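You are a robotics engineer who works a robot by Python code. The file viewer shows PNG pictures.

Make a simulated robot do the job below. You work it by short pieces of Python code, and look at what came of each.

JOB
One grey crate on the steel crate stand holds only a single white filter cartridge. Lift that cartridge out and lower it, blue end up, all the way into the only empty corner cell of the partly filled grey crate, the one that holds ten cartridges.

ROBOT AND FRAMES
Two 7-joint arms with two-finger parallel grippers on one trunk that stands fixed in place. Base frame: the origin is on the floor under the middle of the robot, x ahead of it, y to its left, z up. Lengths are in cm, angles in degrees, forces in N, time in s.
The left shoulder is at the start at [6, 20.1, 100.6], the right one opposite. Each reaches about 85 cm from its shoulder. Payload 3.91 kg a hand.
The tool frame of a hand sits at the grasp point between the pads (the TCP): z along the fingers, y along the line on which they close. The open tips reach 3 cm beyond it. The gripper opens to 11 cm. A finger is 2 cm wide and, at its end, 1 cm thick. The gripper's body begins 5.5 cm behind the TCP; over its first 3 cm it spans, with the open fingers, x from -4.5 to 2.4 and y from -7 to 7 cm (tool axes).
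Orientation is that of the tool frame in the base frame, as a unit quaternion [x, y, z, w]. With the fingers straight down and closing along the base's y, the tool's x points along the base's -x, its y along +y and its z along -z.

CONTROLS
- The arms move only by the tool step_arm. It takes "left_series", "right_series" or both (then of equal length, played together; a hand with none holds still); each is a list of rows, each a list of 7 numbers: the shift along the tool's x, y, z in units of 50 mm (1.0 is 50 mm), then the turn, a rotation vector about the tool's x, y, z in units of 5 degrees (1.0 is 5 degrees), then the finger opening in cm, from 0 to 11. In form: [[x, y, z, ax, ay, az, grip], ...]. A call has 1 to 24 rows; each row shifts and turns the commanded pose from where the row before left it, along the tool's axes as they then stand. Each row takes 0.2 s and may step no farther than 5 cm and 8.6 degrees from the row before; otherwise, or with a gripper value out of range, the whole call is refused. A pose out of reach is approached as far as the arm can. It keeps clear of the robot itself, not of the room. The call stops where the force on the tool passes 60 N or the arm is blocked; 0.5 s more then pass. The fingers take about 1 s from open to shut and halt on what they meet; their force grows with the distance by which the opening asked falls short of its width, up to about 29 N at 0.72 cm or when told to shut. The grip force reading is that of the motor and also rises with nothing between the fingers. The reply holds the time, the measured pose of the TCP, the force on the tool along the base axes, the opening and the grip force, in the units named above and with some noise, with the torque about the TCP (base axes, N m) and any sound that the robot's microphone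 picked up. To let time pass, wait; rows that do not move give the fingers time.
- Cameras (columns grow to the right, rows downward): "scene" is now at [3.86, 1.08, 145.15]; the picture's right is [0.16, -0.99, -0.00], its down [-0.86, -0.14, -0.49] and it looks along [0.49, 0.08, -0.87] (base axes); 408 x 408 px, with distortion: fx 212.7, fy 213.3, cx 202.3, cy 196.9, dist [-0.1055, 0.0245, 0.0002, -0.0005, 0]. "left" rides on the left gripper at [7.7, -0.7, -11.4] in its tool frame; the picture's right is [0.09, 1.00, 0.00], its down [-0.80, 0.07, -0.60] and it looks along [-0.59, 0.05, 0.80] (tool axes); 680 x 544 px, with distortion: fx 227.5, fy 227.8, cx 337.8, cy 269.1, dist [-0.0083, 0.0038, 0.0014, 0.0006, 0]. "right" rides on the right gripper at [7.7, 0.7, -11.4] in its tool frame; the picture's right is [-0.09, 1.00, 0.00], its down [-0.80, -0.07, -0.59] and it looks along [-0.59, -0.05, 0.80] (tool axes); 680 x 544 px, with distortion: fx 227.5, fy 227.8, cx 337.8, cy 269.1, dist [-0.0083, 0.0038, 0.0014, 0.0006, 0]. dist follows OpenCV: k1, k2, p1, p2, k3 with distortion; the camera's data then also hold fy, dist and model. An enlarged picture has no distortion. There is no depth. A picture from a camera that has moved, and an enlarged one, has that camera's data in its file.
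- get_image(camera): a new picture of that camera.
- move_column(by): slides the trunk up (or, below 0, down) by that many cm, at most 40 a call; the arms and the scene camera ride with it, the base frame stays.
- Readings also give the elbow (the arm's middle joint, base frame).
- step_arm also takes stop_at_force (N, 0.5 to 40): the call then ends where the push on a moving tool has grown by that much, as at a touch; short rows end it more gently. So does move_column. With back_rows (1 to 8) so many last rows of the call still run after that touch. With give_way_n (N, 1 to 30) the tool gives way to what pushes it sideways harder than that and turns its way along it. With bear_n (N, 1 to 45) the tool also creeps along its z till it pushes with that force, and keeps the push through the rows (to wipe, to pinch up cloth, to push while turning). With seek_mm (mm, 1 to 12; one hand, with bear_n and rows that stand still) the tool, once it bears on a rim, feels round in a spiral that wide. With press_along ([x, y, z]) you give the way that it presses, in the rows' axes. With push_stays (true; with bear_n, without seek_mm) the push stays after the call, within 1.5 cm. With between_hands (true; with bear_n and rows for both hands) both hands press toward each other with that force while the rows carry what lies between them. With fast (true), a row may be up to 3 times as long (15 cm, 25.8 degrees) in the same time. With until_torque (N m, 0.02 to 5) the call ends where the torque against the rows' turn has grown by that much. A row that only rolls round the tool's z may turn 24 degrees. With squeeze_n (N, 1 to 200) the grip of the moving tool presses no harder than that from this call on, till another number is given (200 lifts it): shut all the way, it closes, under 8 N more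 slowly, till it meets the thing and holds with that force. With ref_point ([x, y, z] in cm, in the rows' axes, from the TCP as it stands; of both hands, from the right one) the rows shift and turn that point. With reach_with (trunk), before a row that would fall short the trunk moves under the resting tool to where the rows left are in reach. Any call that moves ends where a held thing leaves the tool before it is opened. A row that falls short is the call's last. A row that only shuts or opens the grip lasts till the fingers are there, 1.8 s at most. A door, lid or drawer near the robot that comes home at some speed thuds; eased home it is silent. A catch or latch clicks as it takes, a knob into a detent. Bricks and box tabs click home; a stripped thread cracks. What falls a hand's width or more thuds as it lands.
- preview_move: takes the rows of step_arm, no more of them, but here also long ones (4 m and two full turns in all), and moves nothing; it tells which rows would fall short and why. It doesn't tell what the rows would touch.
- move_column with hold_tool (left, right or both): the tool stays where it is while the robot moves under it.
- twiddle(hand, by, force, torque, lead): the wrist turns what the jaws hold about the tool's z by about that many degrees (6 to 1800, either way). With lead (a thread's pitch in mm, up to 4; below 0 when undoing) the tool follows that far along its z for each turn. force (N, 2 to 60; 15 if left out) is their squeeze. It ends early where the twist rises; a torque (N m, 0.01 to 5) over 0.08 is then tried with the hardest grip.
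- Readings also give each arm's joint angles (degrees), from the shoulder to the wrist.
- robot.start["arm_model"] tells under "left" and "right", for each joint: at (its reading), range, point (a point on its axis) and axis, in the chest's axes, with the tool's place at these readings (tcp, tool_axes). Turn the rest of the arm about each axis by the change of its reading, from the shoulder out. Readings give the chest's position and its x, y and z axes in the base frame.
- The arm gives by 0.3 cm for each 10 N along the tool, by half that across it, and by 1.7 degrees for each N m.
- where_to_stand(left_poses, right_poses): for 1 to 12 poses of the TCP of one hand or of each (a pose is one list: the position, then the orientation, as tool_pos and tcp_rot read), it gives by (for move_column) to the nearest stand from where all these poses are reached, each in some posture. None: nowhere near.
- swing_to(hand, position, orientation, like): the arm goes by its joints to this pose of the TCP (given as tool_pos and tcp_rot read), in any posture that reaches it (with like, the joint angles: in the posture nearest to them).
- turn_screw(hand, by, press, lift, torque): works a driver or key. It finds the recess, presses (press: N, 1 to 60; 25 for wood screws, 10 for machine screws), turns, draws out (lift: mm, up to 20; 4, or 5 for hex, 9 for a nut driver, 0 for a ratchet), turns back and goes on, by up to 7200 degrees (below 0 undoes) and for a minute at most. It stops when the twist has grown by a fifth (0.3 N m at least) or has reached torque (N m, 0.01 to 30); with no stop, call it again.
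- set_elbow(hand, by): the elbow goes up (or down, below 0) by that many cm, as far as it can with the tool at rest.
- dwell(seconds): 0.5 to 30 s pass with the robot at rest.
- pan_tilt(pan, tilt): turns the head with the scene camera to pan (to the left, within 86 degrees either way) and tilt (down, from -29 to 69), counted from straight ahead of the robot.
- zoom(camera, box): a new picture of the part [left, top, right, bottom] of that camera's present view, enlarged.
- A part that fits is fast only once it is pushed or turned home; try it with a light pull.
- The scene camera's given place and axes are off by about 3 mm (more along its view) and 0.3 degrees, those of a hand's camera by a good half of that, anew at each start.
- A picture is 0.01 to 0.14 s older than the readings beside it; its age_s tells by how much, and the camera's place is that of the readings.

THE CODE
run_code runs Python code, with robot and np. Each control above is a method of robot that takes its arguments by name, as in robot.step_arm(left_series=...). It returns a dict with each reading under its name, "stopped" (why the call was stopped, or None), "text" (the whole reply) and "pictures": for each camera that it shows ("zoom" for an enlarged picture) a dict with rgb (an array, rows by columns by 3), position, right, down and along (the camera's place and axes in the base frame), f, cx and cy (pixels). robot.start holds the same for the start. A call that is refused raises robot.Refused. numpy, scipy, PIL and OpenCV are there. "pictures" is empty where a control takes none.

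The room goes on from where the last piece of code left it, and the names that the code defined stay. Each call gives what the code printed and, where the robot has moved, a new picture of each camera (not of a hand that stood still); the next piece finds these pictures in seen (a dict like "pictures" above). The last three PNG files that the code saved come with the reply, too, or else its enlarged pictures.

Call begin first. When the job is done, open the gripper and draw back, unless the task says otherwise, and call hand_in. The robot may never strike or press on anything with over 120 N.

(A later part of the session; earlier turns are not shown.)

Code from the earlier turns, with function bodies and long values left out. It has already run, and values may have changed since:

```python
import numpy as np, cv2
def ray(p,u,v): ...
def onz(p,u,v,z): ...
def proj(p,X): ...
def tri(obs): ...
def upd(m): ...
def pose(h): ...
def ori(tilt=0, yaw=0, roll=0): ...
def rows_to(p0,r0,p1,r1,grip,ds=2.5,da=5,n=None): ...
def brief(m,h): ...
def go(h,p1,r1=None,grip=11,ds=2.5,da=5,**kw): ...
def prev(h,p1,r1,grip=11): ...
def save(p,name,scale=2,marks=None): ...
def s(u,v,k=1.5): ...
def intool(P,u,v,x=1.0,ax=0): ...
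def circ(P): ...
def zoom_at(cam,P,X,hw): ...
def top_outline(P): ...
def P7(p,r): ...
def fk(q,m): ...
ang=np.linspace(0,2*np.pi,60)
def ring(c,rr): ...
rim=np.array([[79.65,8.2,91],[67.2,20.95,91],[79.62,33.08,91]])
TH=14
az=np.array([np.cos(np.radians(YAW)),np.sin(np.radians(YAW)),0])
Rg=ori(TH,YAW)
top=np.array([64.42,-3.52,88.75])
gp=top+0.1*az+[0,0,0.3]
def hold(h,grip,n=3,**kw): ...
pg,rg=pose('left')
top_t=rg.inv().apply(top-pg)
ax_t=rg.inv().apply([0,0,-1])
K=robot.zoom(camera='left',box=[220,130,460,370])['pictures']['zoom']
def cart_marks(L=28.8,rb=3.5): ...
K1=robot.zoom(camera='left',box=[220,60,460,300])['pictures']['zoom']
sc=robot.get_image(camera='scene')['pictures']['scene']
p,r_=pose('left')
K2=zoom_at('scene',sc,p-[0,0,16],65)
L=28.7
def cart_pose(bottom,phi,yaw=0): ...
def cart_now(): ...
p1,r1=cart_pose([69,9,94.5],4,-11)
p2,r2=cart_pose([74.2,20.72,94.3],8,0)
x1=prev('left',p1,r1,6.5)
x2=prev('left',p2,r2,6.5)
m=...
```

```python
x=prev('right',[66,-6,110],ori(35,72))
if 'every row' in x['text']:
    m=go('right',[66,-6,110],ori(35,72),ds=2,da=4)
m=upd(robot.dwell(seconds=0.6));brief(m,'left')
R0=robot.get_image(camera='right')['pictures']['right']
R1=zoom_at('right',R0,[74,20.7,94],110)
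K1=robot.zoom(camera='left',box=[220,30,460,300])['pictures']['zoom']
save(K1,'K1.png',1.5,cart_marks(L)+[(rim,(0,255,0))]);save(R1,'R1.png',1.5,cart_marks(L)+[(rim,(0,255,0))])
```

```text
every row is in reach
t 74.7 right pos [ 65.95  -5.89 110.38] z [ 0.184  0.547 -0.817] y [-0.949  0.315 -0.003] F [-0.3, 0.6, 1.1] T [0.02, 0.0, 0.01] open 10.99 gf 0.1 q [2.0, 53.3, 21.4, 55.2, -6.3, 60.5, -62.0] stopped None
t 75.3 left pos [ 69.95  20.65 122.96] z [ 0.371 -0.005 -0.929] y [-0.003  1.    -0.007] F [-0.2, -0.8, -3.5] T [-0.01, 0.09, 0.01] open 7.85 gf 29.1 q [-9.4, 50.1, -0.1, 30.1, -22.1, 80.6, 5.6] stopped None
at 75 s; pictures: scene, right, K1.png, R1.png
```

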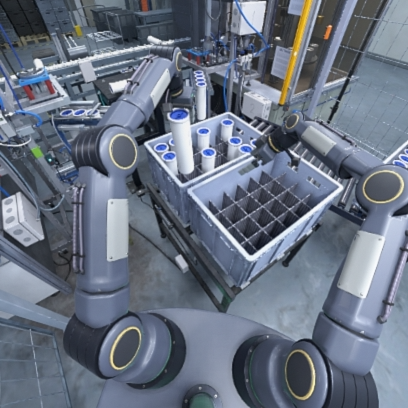

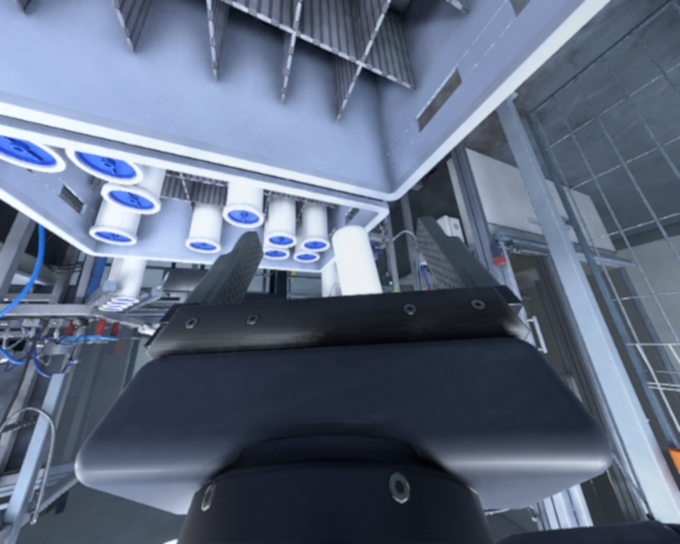

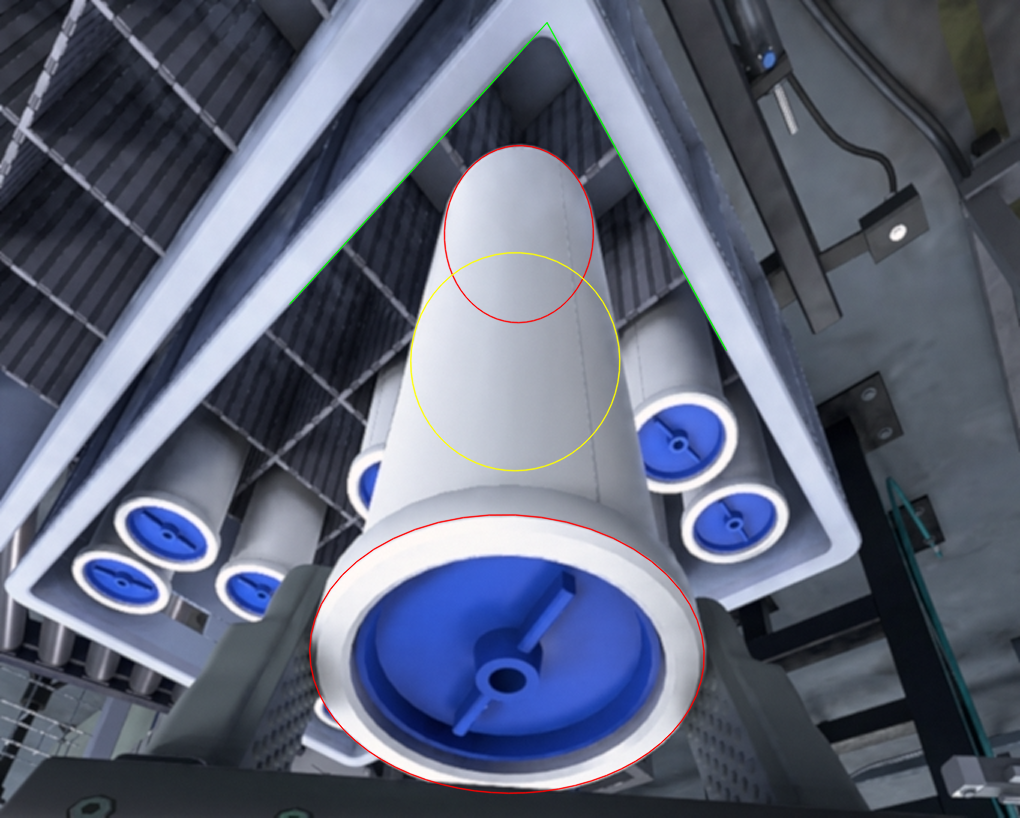

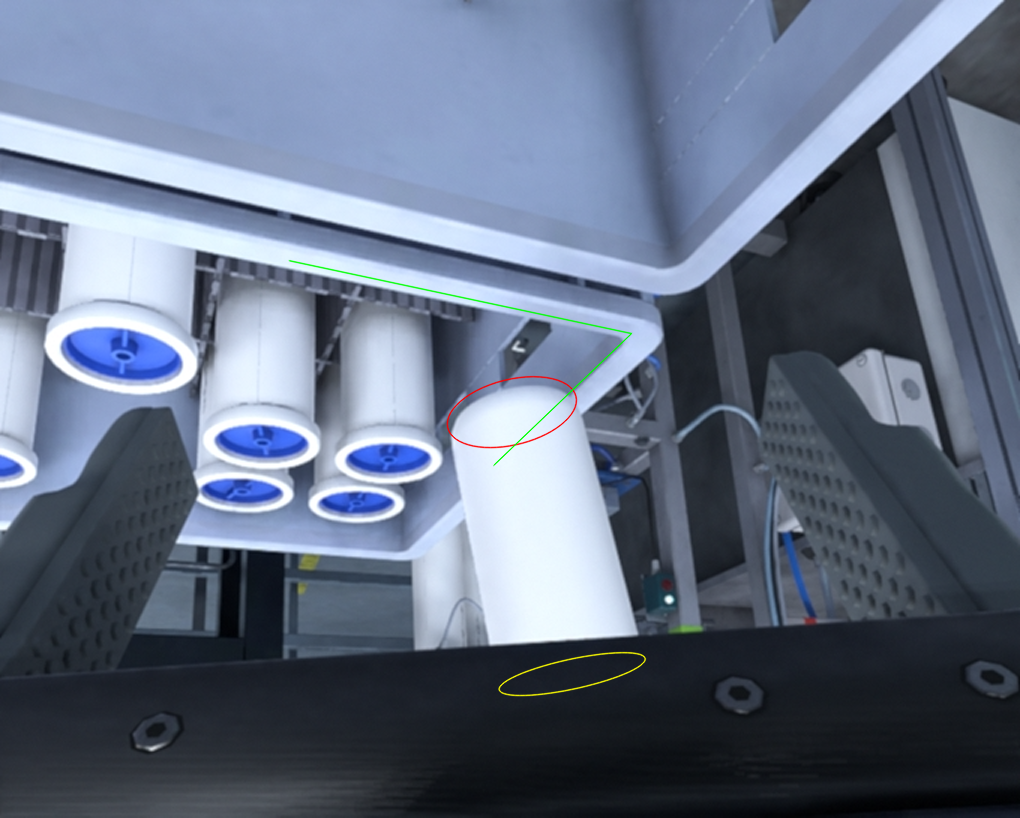

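```python
def lower(bottom,phi,ds=0.7,f=4):
    p1,r1=cart_pose(bottom,phi)
    m=go('left',p1,r1,grip=6.5,ds=ds,da=1,stop_at_force=f);print('  cart',cart_now());return m
m=lower([74.5,20.72,88],6)
if not m['stopped']: m=lower([74.4,20.72,81],3)
m=upd(robot.dwell(seconds=0.6));brief(m,'left')
R0=robot.get_image(camera='right')['pictures']['right']
R1=zoom_at('right',R0,[74,20.7,94],110)
K1=robot.zoom(camera='left',box=[220,30,460,300])['pictures']['zoom']
cell=np.array([[73.7,14.4,79.1],[80.2,20.65,79.1],[73.8,27.1,79.1]])
save(K1,'K1.png',1.5,cart_marks(L)+[(rim,(0,255,0)),(cell,(0,255,255))]);save(R1,'R1.png',1.5,cart_marks(L)+[(rim,(0,255,0))])
```

```text
t 79.0 left pos [ 71.43  20.71 116.79] z [ 0.341  0.005 -0.94 ] y [0.005 1.    0.007] F [-1.1, -0.1, -4.4] T [0.03, 0.04, 0.0] open 7.85 gf 28.6 q [-7.4, 54.1, -0.4, 32.9, -21.9, 75.4, 5.6] stopped None
  cart (array([ 71.37,  20.71, 116.49]), array([74.47, 20.97, 87.96]))
t 82.3 left pos [ 72.81  20.43 109.98] z [ 0.298 -0.002 -0.954] y [-0.002  1.    -0.002] F [0.3, -0.6, -3.9] T [0.01, 0.0, -0.03] open 7.85 gf 29.4 q [-5.1, 60.3, -0.5, 32.3, -21.1, 71.6, 5.8] stopped None
  cart (array([ 72.73,  20.42, 109.68]), array([74.56, 20.44, 81.04]))
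t 82.9 left pos [ 72.85  20.32 109.84] z [ 0.298 -0.002 -0.954] y [-0.002  1.    -0.002] F [0.1, 0.3, -3.7] T [0.01, 0.05, 0.01] open 7.85 gf 29.1 q [-5.2, 60.3, -0.5, 32.4, -21.2, 71.6, 5.8] stopped None
at 83 s; pictures: scene, left, K1.png, R1.png
```

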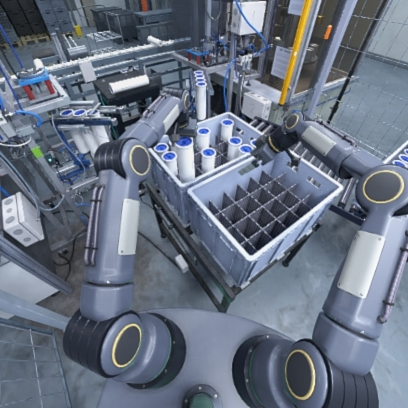

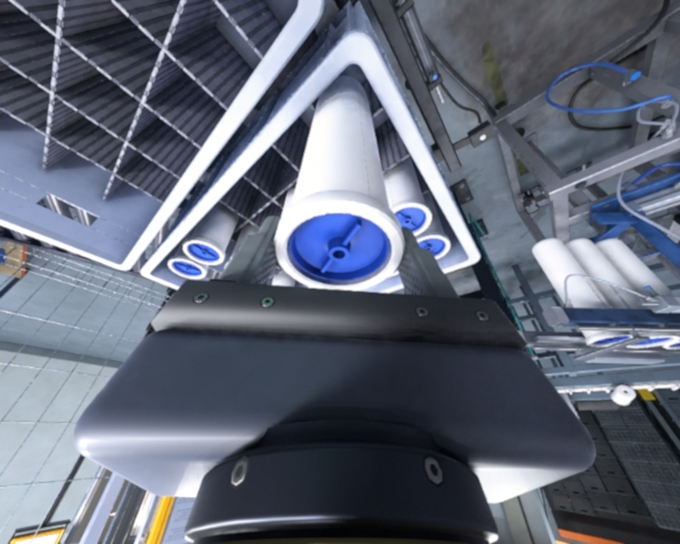

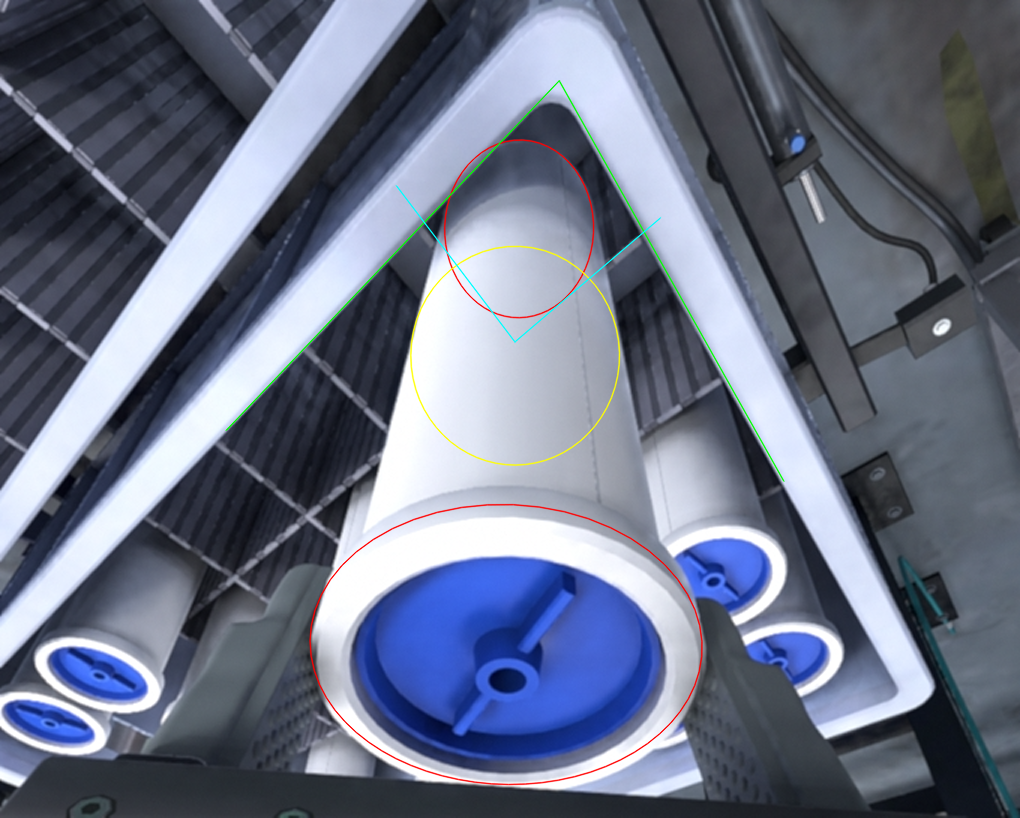

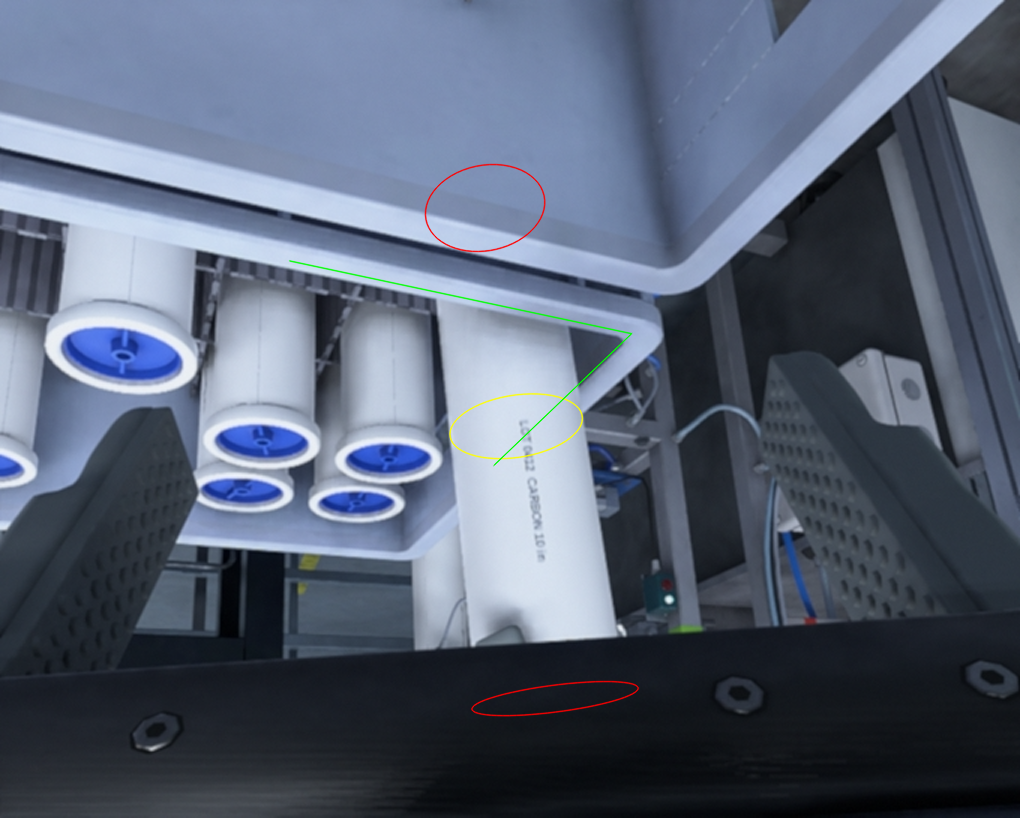

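```python
m=lower([74.3,20.72,80.5],2.5,ds=0.3)
m=hold('left',6.5,2)
m=lower([74.3,20.72,76],1.5,ds=0.5,f=3)
if not m['stopped']: m=lower([74.4,20.72,66],0,ds=0.6,f=3)
m=upd(robot.dwell(seconds=0.6));brief(m,'left');print(cart_now())
R0=robot.get_image(camera='right')['pictures']['right']
R1=zoom_at('right',R0,[74,20.7,94],110)
K1=robot.zoom(camera='left',box=[200,60,480,320])['pictures']['zoom']
save(K1,'K1.png',1.5,cart_marks(L)[:1]+[(rim,(0,255,0))]);save(R1,'R1.png',1.5,cart_marks(L)[:1])
```

```text
t 83.7 left pos [ 72.96  20.6  109.54] z [ 0.285 -0.004 -0.959] y [ 0.001  1.    -0.004] F [0.4, 0.5, -3.9] T [-0.01, 0.01, 0.02] open 7.85 gf 28.9 q [-4.7, 61.6, -0.4, 30.2, -20.9, 73.2, 5.0] stopped None
  cart (array([ 72.88,  20.59, 109.25]), array([74.3 , 20.56, 80.58]))
t 84.2 left pos [ 72.98  20.6  109.56] z [ 0.285 -0.004 -0.959] y [ 0.001  1.    -0.004] F [-0.6, 0.3, -3.0] T [0.0, 0.03, -0.02] open 7.85 gf 28.7 q [-4.7, 61.5, -0.4, 30.3, -20.9, 73.1, 5.1] stopped None
t 86.6 left pos [ 73.52  20.79 105.01] z [ 0.266  0.    -0.964] y [0. 1. 0.] F [-0.3, -0.7, -2.8] T [0.0, -0.01, 0.0] open 7.85 gf 28.9 q [-3.3, 65.2, -0.7, 30.8, -20.8, 69.8, 5.1] stopped None
  cart (array([ 73.43,  20.79, 104.72]), array([74.28, 20.87, 76.03]))
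t 91.2 left pos [74.17 20.67 95.03] z [ 0.24   0.    -0.971] y [-0.002  1.    -0.   ] F [-0.5, -0.1, -2.4] T [-0.01, -0.01, 0.01] open 7.85 gf 28.9 q [0.1, 74.6, 1.1, 28.7, -23.1, 63.7, 5.6] stopped None
  cart (array([74.08, 20.66, 94.74]), array([74.17, 20.74, 66.04]))
t 91.8 left pos [74.18 20.68 95.02] z [ 0.24   0.    -0.971] y [-0.002  1.    -0.   ] F [-0.4, 0.4, -4.2] T [0.01, -0.01, -0.01] open 7.85 gf 28.5 q [0.1, 74.7, 1.1, 28.7, -23.1, 63.7, 5.6] stopped None
(array([74.09, 20.67, 94.73]), array([74.18, 20.75, 66.03]))
at 92 s; pictures: scene, left, K1.png, R1.png
```

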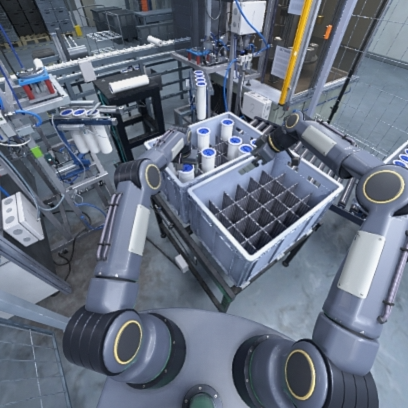

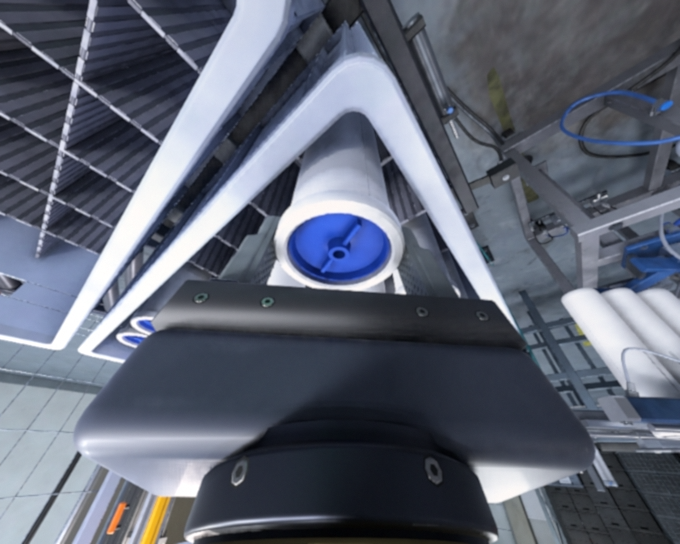

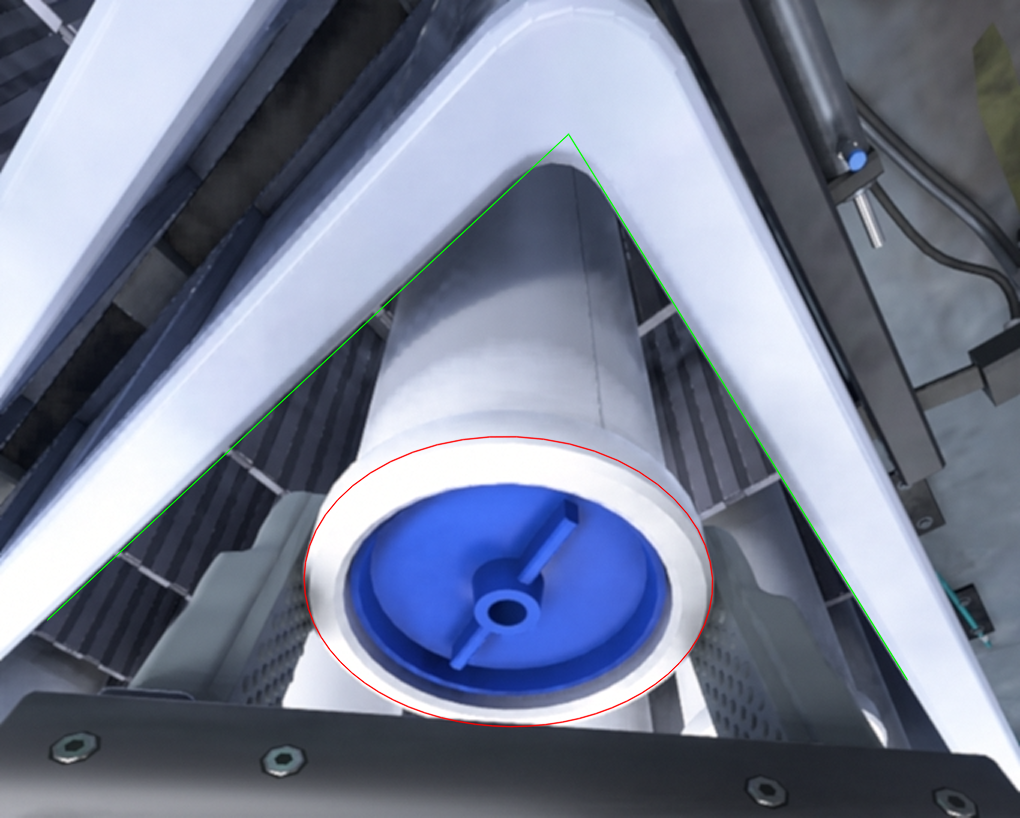

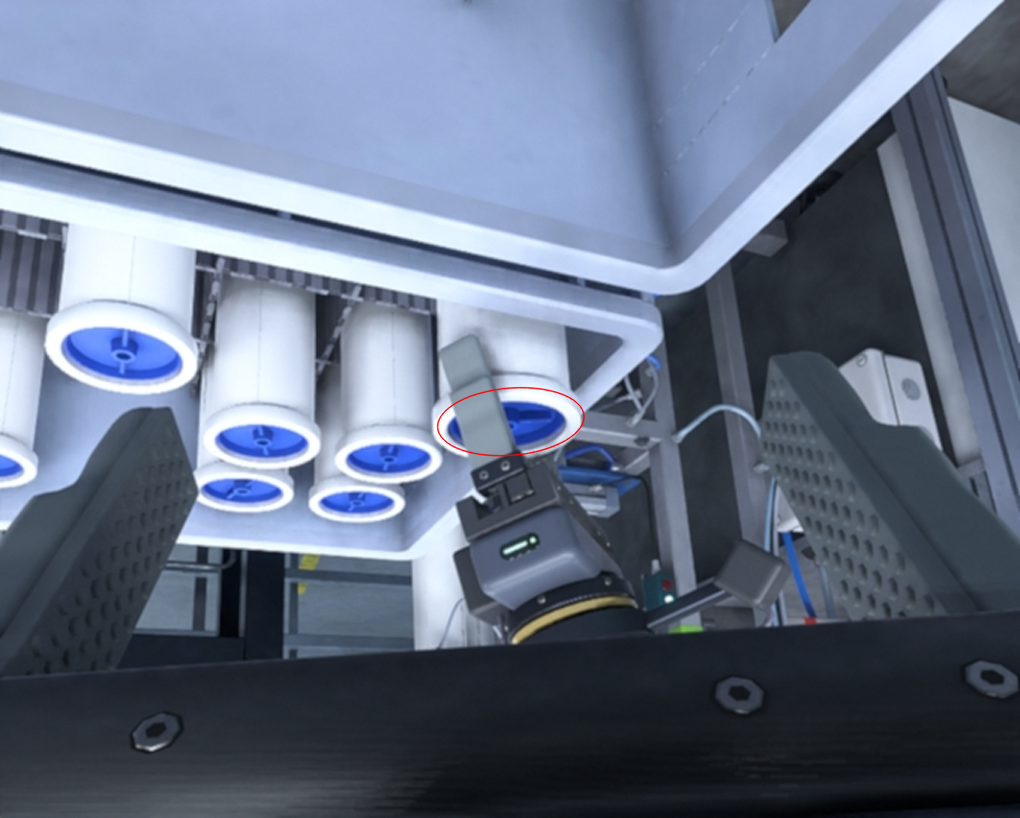

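```python
m=go('left',[74.85,20.75,91],ori(13.6),grip=6.5,ds=0.4,stop_at_force=3)
m=upd(robot.dwell(seconds=0.8));brief(m,'left');print(cart_now())
if not m['stopped']:
    m=go('left',[74.85,20.75,88.4],ori(13.6),grip=6.5,ds=0.15,stop_at_force=3.5)
m=upd(robot.dwell(seconds=1));brief(m,'left');print(cart_now())
R0=robot.get_image(camera='right')['pictures']['right']
R1=zoom_at('right',R0,[74,20.7,91],70)
K1=robot.zoom(camera='left',box=[200,90,480,330])['pictures']['zoom']
save(K1,'K1.png',1.5,cart_marks(L)[:1]);save(R1,'R1.png',1.5)
```

```text
t 94.4 left pos [74.84 20.75 91.06] z [ 0.24   0.    -0.971] y [-0.002  1.    -0.   ] F [-0.1, 0.0, -3.6] T [-0.02, 0.0, 0.01] open 7.85 gf 28.8 q [1.3, 80.7, 1.0, 23.0, -22.9, 62.9, 4.4] stopped None
t 95.2 left pos [74.93 20.79 91.08] z [ 0.24   0.    -0.971] y [-0.002  1.    -0.   ] F [0.5, -0.6, -2.7] T [0.0, 0.01, -0.01] open 7.85 gf 28.6 q [1.4, 80.7, 1.0, 23.1, -22.9, 62.8, 4.3] stopped None
(array([74.84, 20.78, 90.79]), array([74.93, 20.86, 62.09]))
t 99.0 left pos [74.86 20.83 89.  ] z [ 0.229  0.002 -0.974] y [-0.002  1.     0.002] F [-0.4, 0.0, -2.6] T [0.06, -0.02, 0.01] open 7.85 gf 29.1 q [1.9, 83.2, 0.9, 21.1, -22.8, 62.6, 4.0] stopped stopped in row 16 (left hand): the force on the tool changed by as much as was asked; the commanded pose now lies on the row's line, as far along as the tool got
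t 100.0 left pos [74.87 20.85 89.  ] z [ 0.229  0.002 -0.974] y [-0.002  1.     0.002] F [-0.4, -0.7, -3.3] T [0.06, -0.01, 0.03] open 7.85 gf 29.0 q [2.0, 83.2, 0.9, 21.0, -22.7, 62.6, 3.9] stopped None
(array([74.77, 20.85, 88.71]), array([74.52, 20.98, 60.01]))
at 100 s; pictures: scene, left, K1.png, R1.png
```

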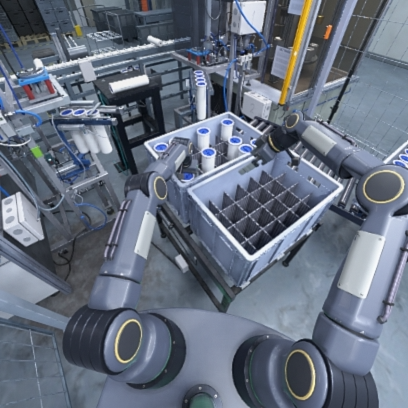

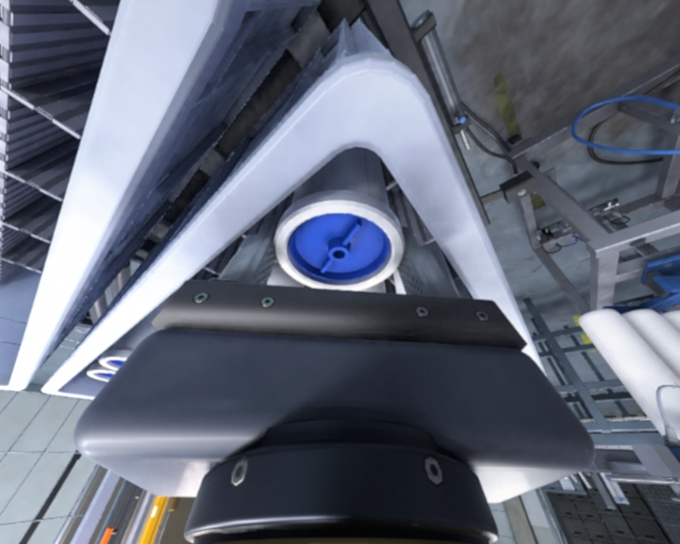

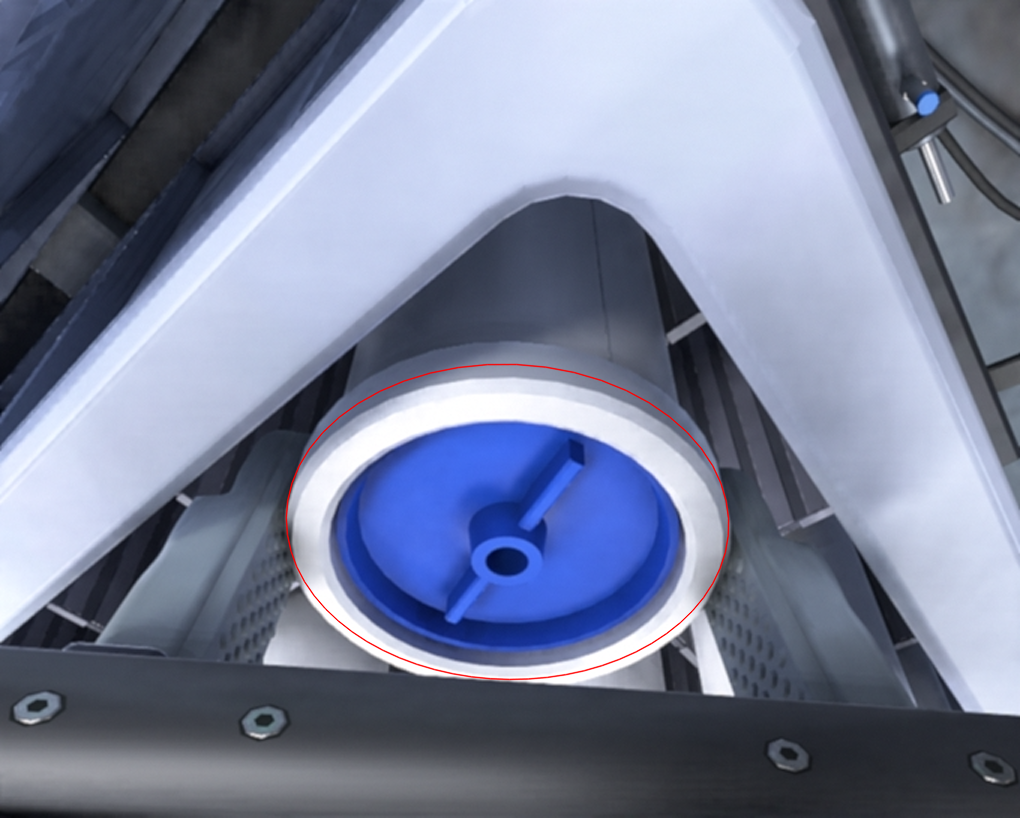

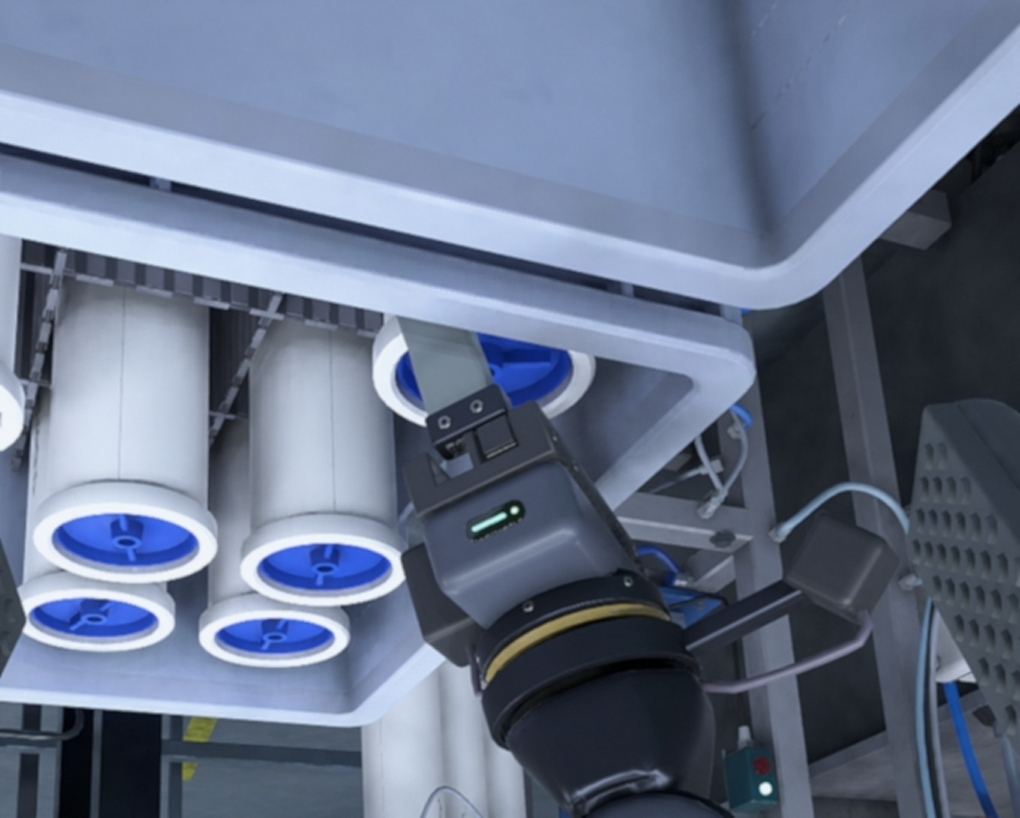

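```python
def nudge(h,d,grip,n=1,**kw):
    p,r_=pose(h);dd=r_.inv().apply(np.array(d,float))/5/n
    m=upd(robot.step_arm(**{h+'_series':[[*map(float,dd),0,0,0,grip]]*n},**kw));return m
m=nudge('left',[0,-0.05,-0.15],6.5,2)
m=upd(robot.dwell(seconds=1));brief(m,'left');print(cart_now())
```

```text
t 101.7 left pos [74.88 20.82 89.  ] z [ 0.23   0.002 -0.973] y [-0.002  1.     0.002] F [-1.1, 0.2, 1.8] T [0.09, -0.01, 0.02] open 7.85 gf 28.5 q [1.9, 83.5, 0.9, 20.6, -22.7, 62.8, 3.9] stopped None
(array([74.78, 20.82, 88.71]), array([74.59, 20.95, 60.01]))
at 102 s; pictures: scene
```

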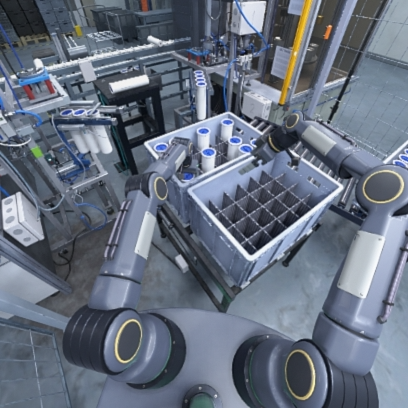

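```python
m=nudge('left',[0,0,0.08],6.5,1)
m=hold('left',8.45,6)
m=upd(robot.dwell(seconds=1));brief(m,'left')
K1=robot.zoom(camera='left',box=[200,90,480,330])['pictures']['zoom'];save(K1,'K1.png',1.2)
p,r_=pose('left')
m=go('left',p+[0.2,0,5],r_,grip=8.45,ds=0.4,stop_at_force=3)
K2=robot.zoom(camera='left',box=[200,70,480,310])['pictures']['zoom'];save(K2,'K2.png',1.2)
```

```text
t 104.5 left pos [74.92 20.75 88.93] z [ 0.229  0.002 -0.974] y [-0.002  1.     0.002] F [0.3, -0.7, 0.2] T [0.02, 0.0, 0.0] open 8.43 gf 0.1 q [1.9, 83.7, 0.9, 20.2, -22.7, 63.0, 3.9] stopped None
t 105.5 left pos [74.92 20.76 88.94] z [ 0.229  0.002 -0.974] y [-0.002  1.     0.002] F [0.1, -0.5, -0.5] T [-0.01, 0.04, 0.01] open 8.43 gf 0.1 q [1.9, 83.7, 0.9, 20.2, -22.7, 63.0, 3.9] stopped None
t 108.4 left pos [74.95 20.8  93.96] z [ 0.229  0.002 -0.974] y [-0.002  1.     0.002] F [-0.1, -0.4, 0.1] T [-0.01, -0.02, -0.01] open 8.43 gf 0.1 q [0.4, 79.4, 0.9, 20.5, -22.3, 67.3, 3.7] stopped None
at 108 s; pictures: scene, left, K1.png, K2.png
```

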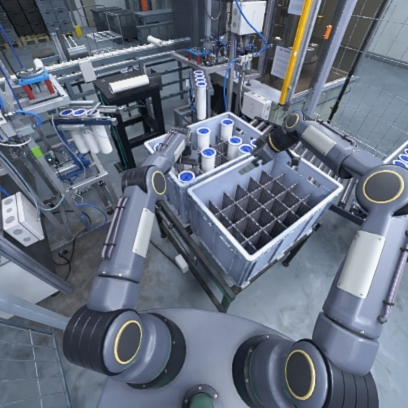

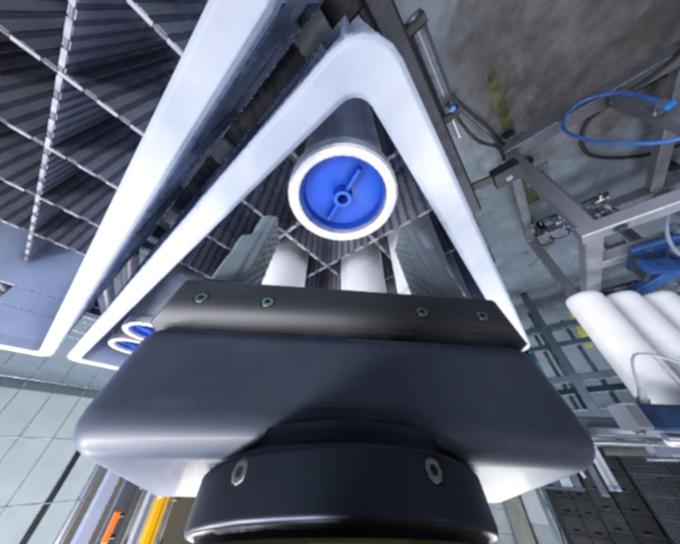

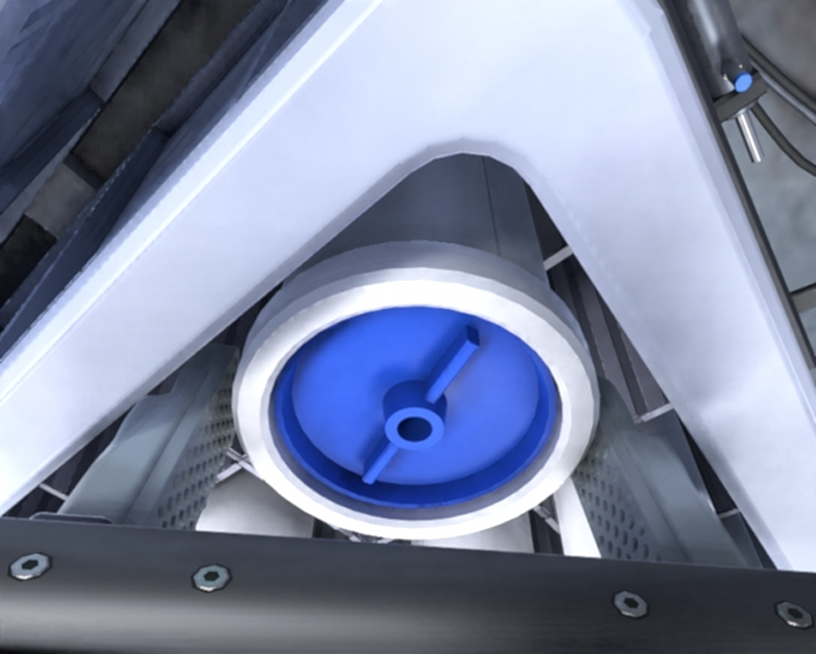

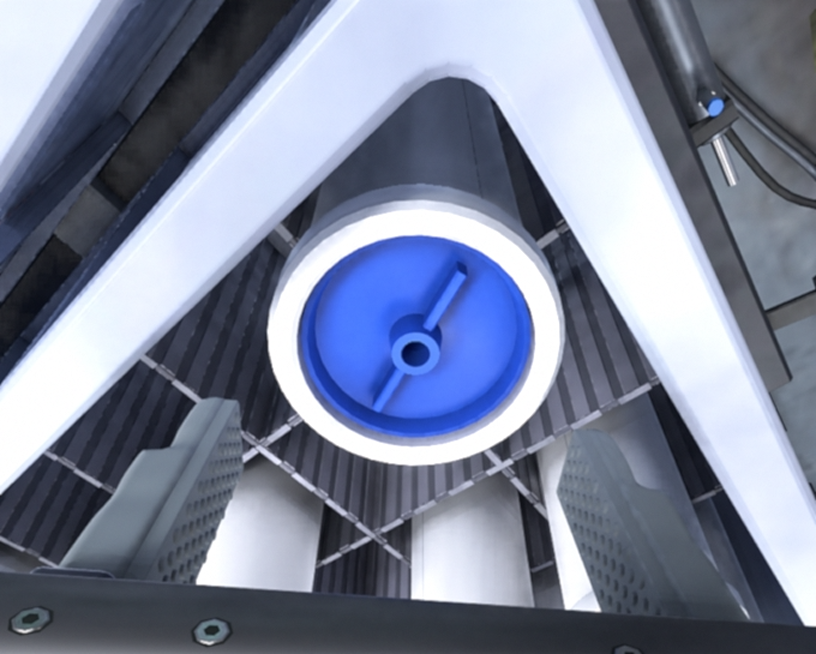

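```python
m=go('left',[73,21,104],ori(12),grip=8.45,ds=1.5)
m=go('left',[71,22,108],ori(12),grip=11,ds=1.5)
V0=robot.get_image(camera='left')['pictures']['left']
V=robot.zoom(camera='left',box=[240,90,440,290])['pictures']['zoom'];save(V,'V.png',1.5)
m=go('right',[47,-28,113],ori(0,0),ds=2,da=4)
m=go('left',[52,32,112],ori(0,0),grip=11,ds=2)
m=upd(robot.dwell(seconds=2));brief(m,'left')
W=robot.zoom(camera='scene',box=[135,105,285,255])['pictures']['zoom'];save(W,'W.png',2.2,[(rim,(0,255,0))])
```

```text
t 110.3 left pos [ 73.14  20.87 104.17] z [ 0.213  0.002 -0.977] y [-0.002  1.     0.002] F [-0.6, -0.1, 0.0] T [-0.02, 0.0, -0.02] open 8.43 gf 0.2 q [-2.6, 67.6, 0.7, 26.8, -21.7, 74.5, 4.5] stopped None
t 111.5 left pos [ 70.96  22.08 107.99] z [ 0.205 -0.    -0.979] y [0.004 1.    0.   ] F [-0.3, -0.1, 0.6] T [0.01, 0.03, 0.02] open 10.99 gf 0.0 q [-2.9, 60.1, 0.6, 34.2, -21.5, 75.0, 4.4] stopped None
t 115.8 right pos [ 47.22 -28.05 112.88] z [-0.006 -0.002 -1.   ] y [ 0.002  1.    -0.002] F [-0.3, 0.5, -0.4] T [0.01, 0.0, 0.01] open 10.99 gf 0.1 q [-5.3, 19.8, -8.0, 89.4, -18.4, 71.2, 3.9] stopped None
t 119.1 left pos [ 52.    32.08 112.08] z [ 0.    -0.006 -1.   ] y [-0.004  1.    -0.006] F [0.1, 0.5, 2.0] T [-0.01, 0.01, 0.01] open 10.99 gf 0.1 q [4.9, 27.8, -1.4, 76.7, -19.8, 74.2, -0.8] stopped None
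t 121.1 left pos [ 51.99  32.08 112.08] z [ 0.    -0.006 -1.   ] y [-0.004  1.    -0.006] F [-0.8, 0.2, -0.7] T [0.03, -0.03, 0.01] open 10.99 gf 0.0 q [4.9, 27.8, -1.4, 76.7, -19.8, 74.1, -0.8] stopped None
at 121 s; pictures: scene, right, left, V.png, W.png
```

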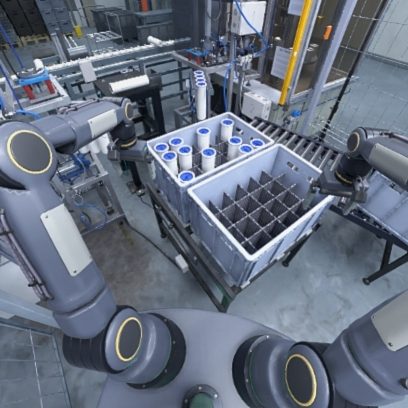

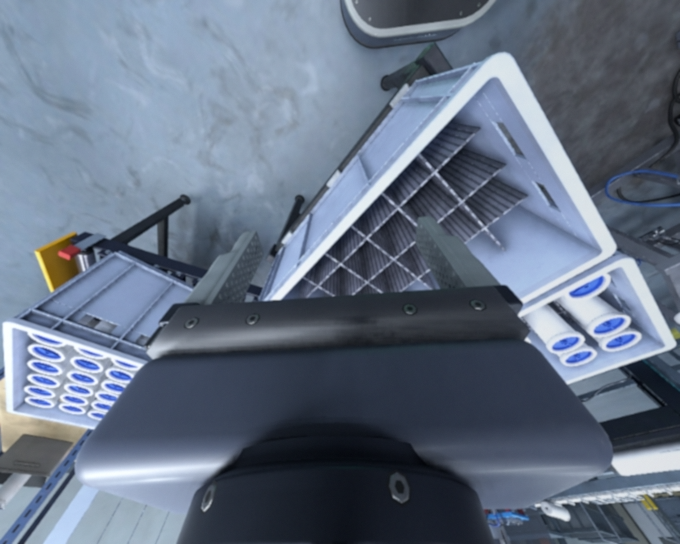

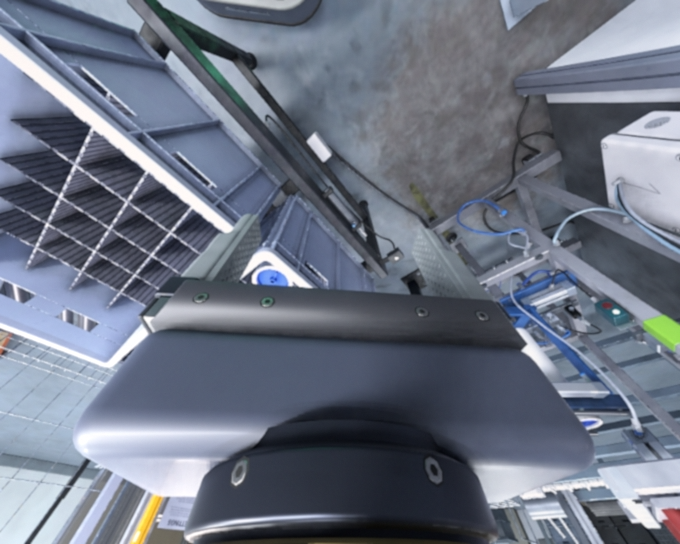

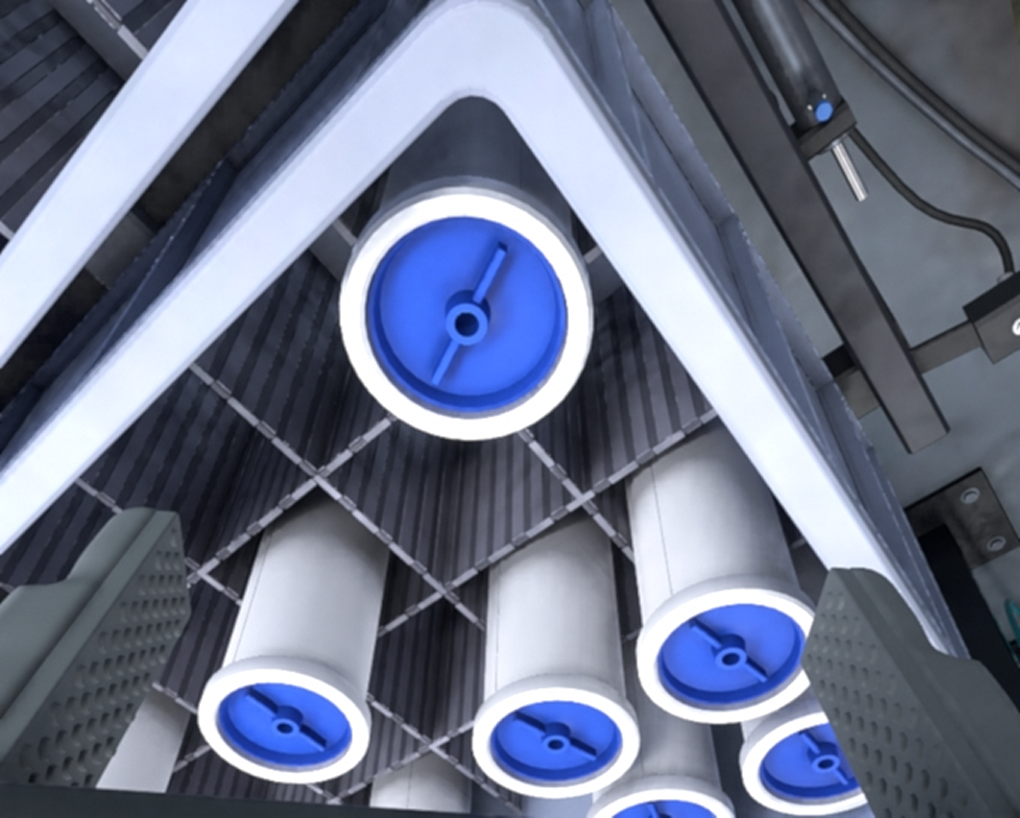

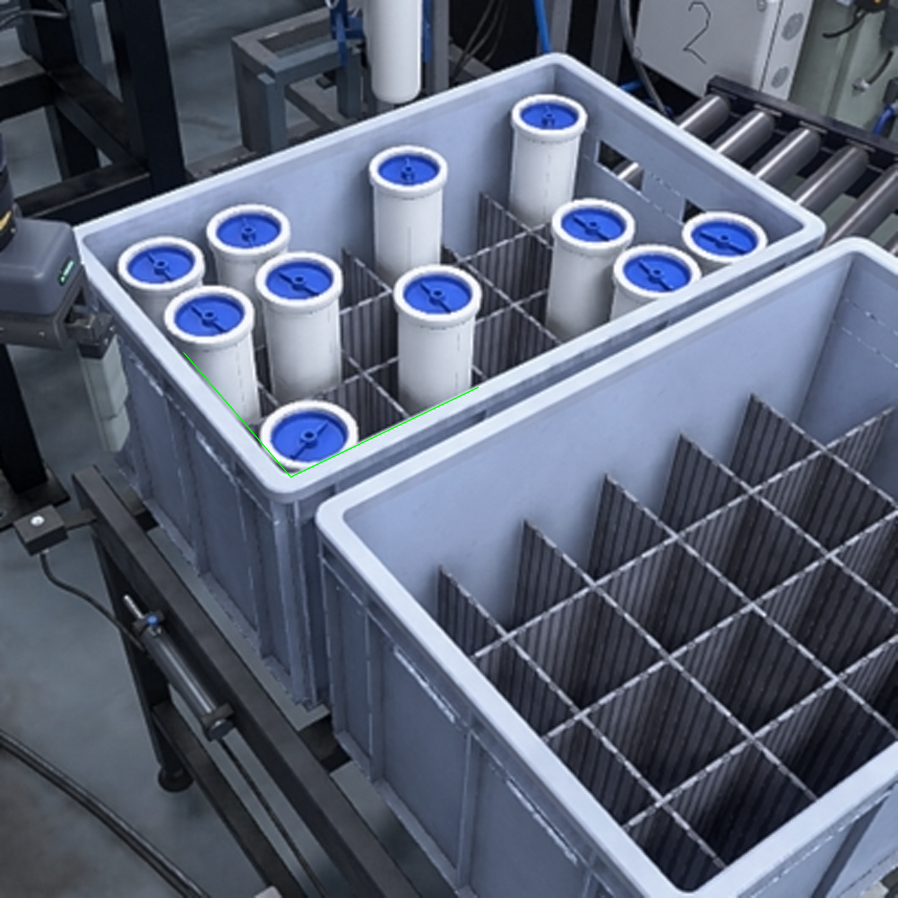

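```python
for n,a,b in [('placed',(466,323),(310,436)),('n1',(731,657),(208,316)),('n2',(555,743),(297,276)),('n3',(285,727),(437,293))]:
    X,e=tri([(V,*s(*a)),(W,*s(*b,2.2))]);print(n,np.round(X,2),np.round(e,2))
print(tri([(V,*s(466,323)),(K2,*s(415,352,1.2))]))
```

```text
placed [74.41 21.09 88.35] [0.12 0.12]
n1 [88.86 33.78 87.28] [0.23 0.23]
n2 [90.33 25.74 91.77] [0.03 0.03]
n3 [93.47 13.69 89.13] [0.04 0.04]
(array([74.25383521, 21.02003747, 88.80859105]), [0.02716711084440512, 0.027167110844403528])
at 121 s; pictures: none, as the robot has not moved
```

Request:
hand_in()

```text
Handed in.
```

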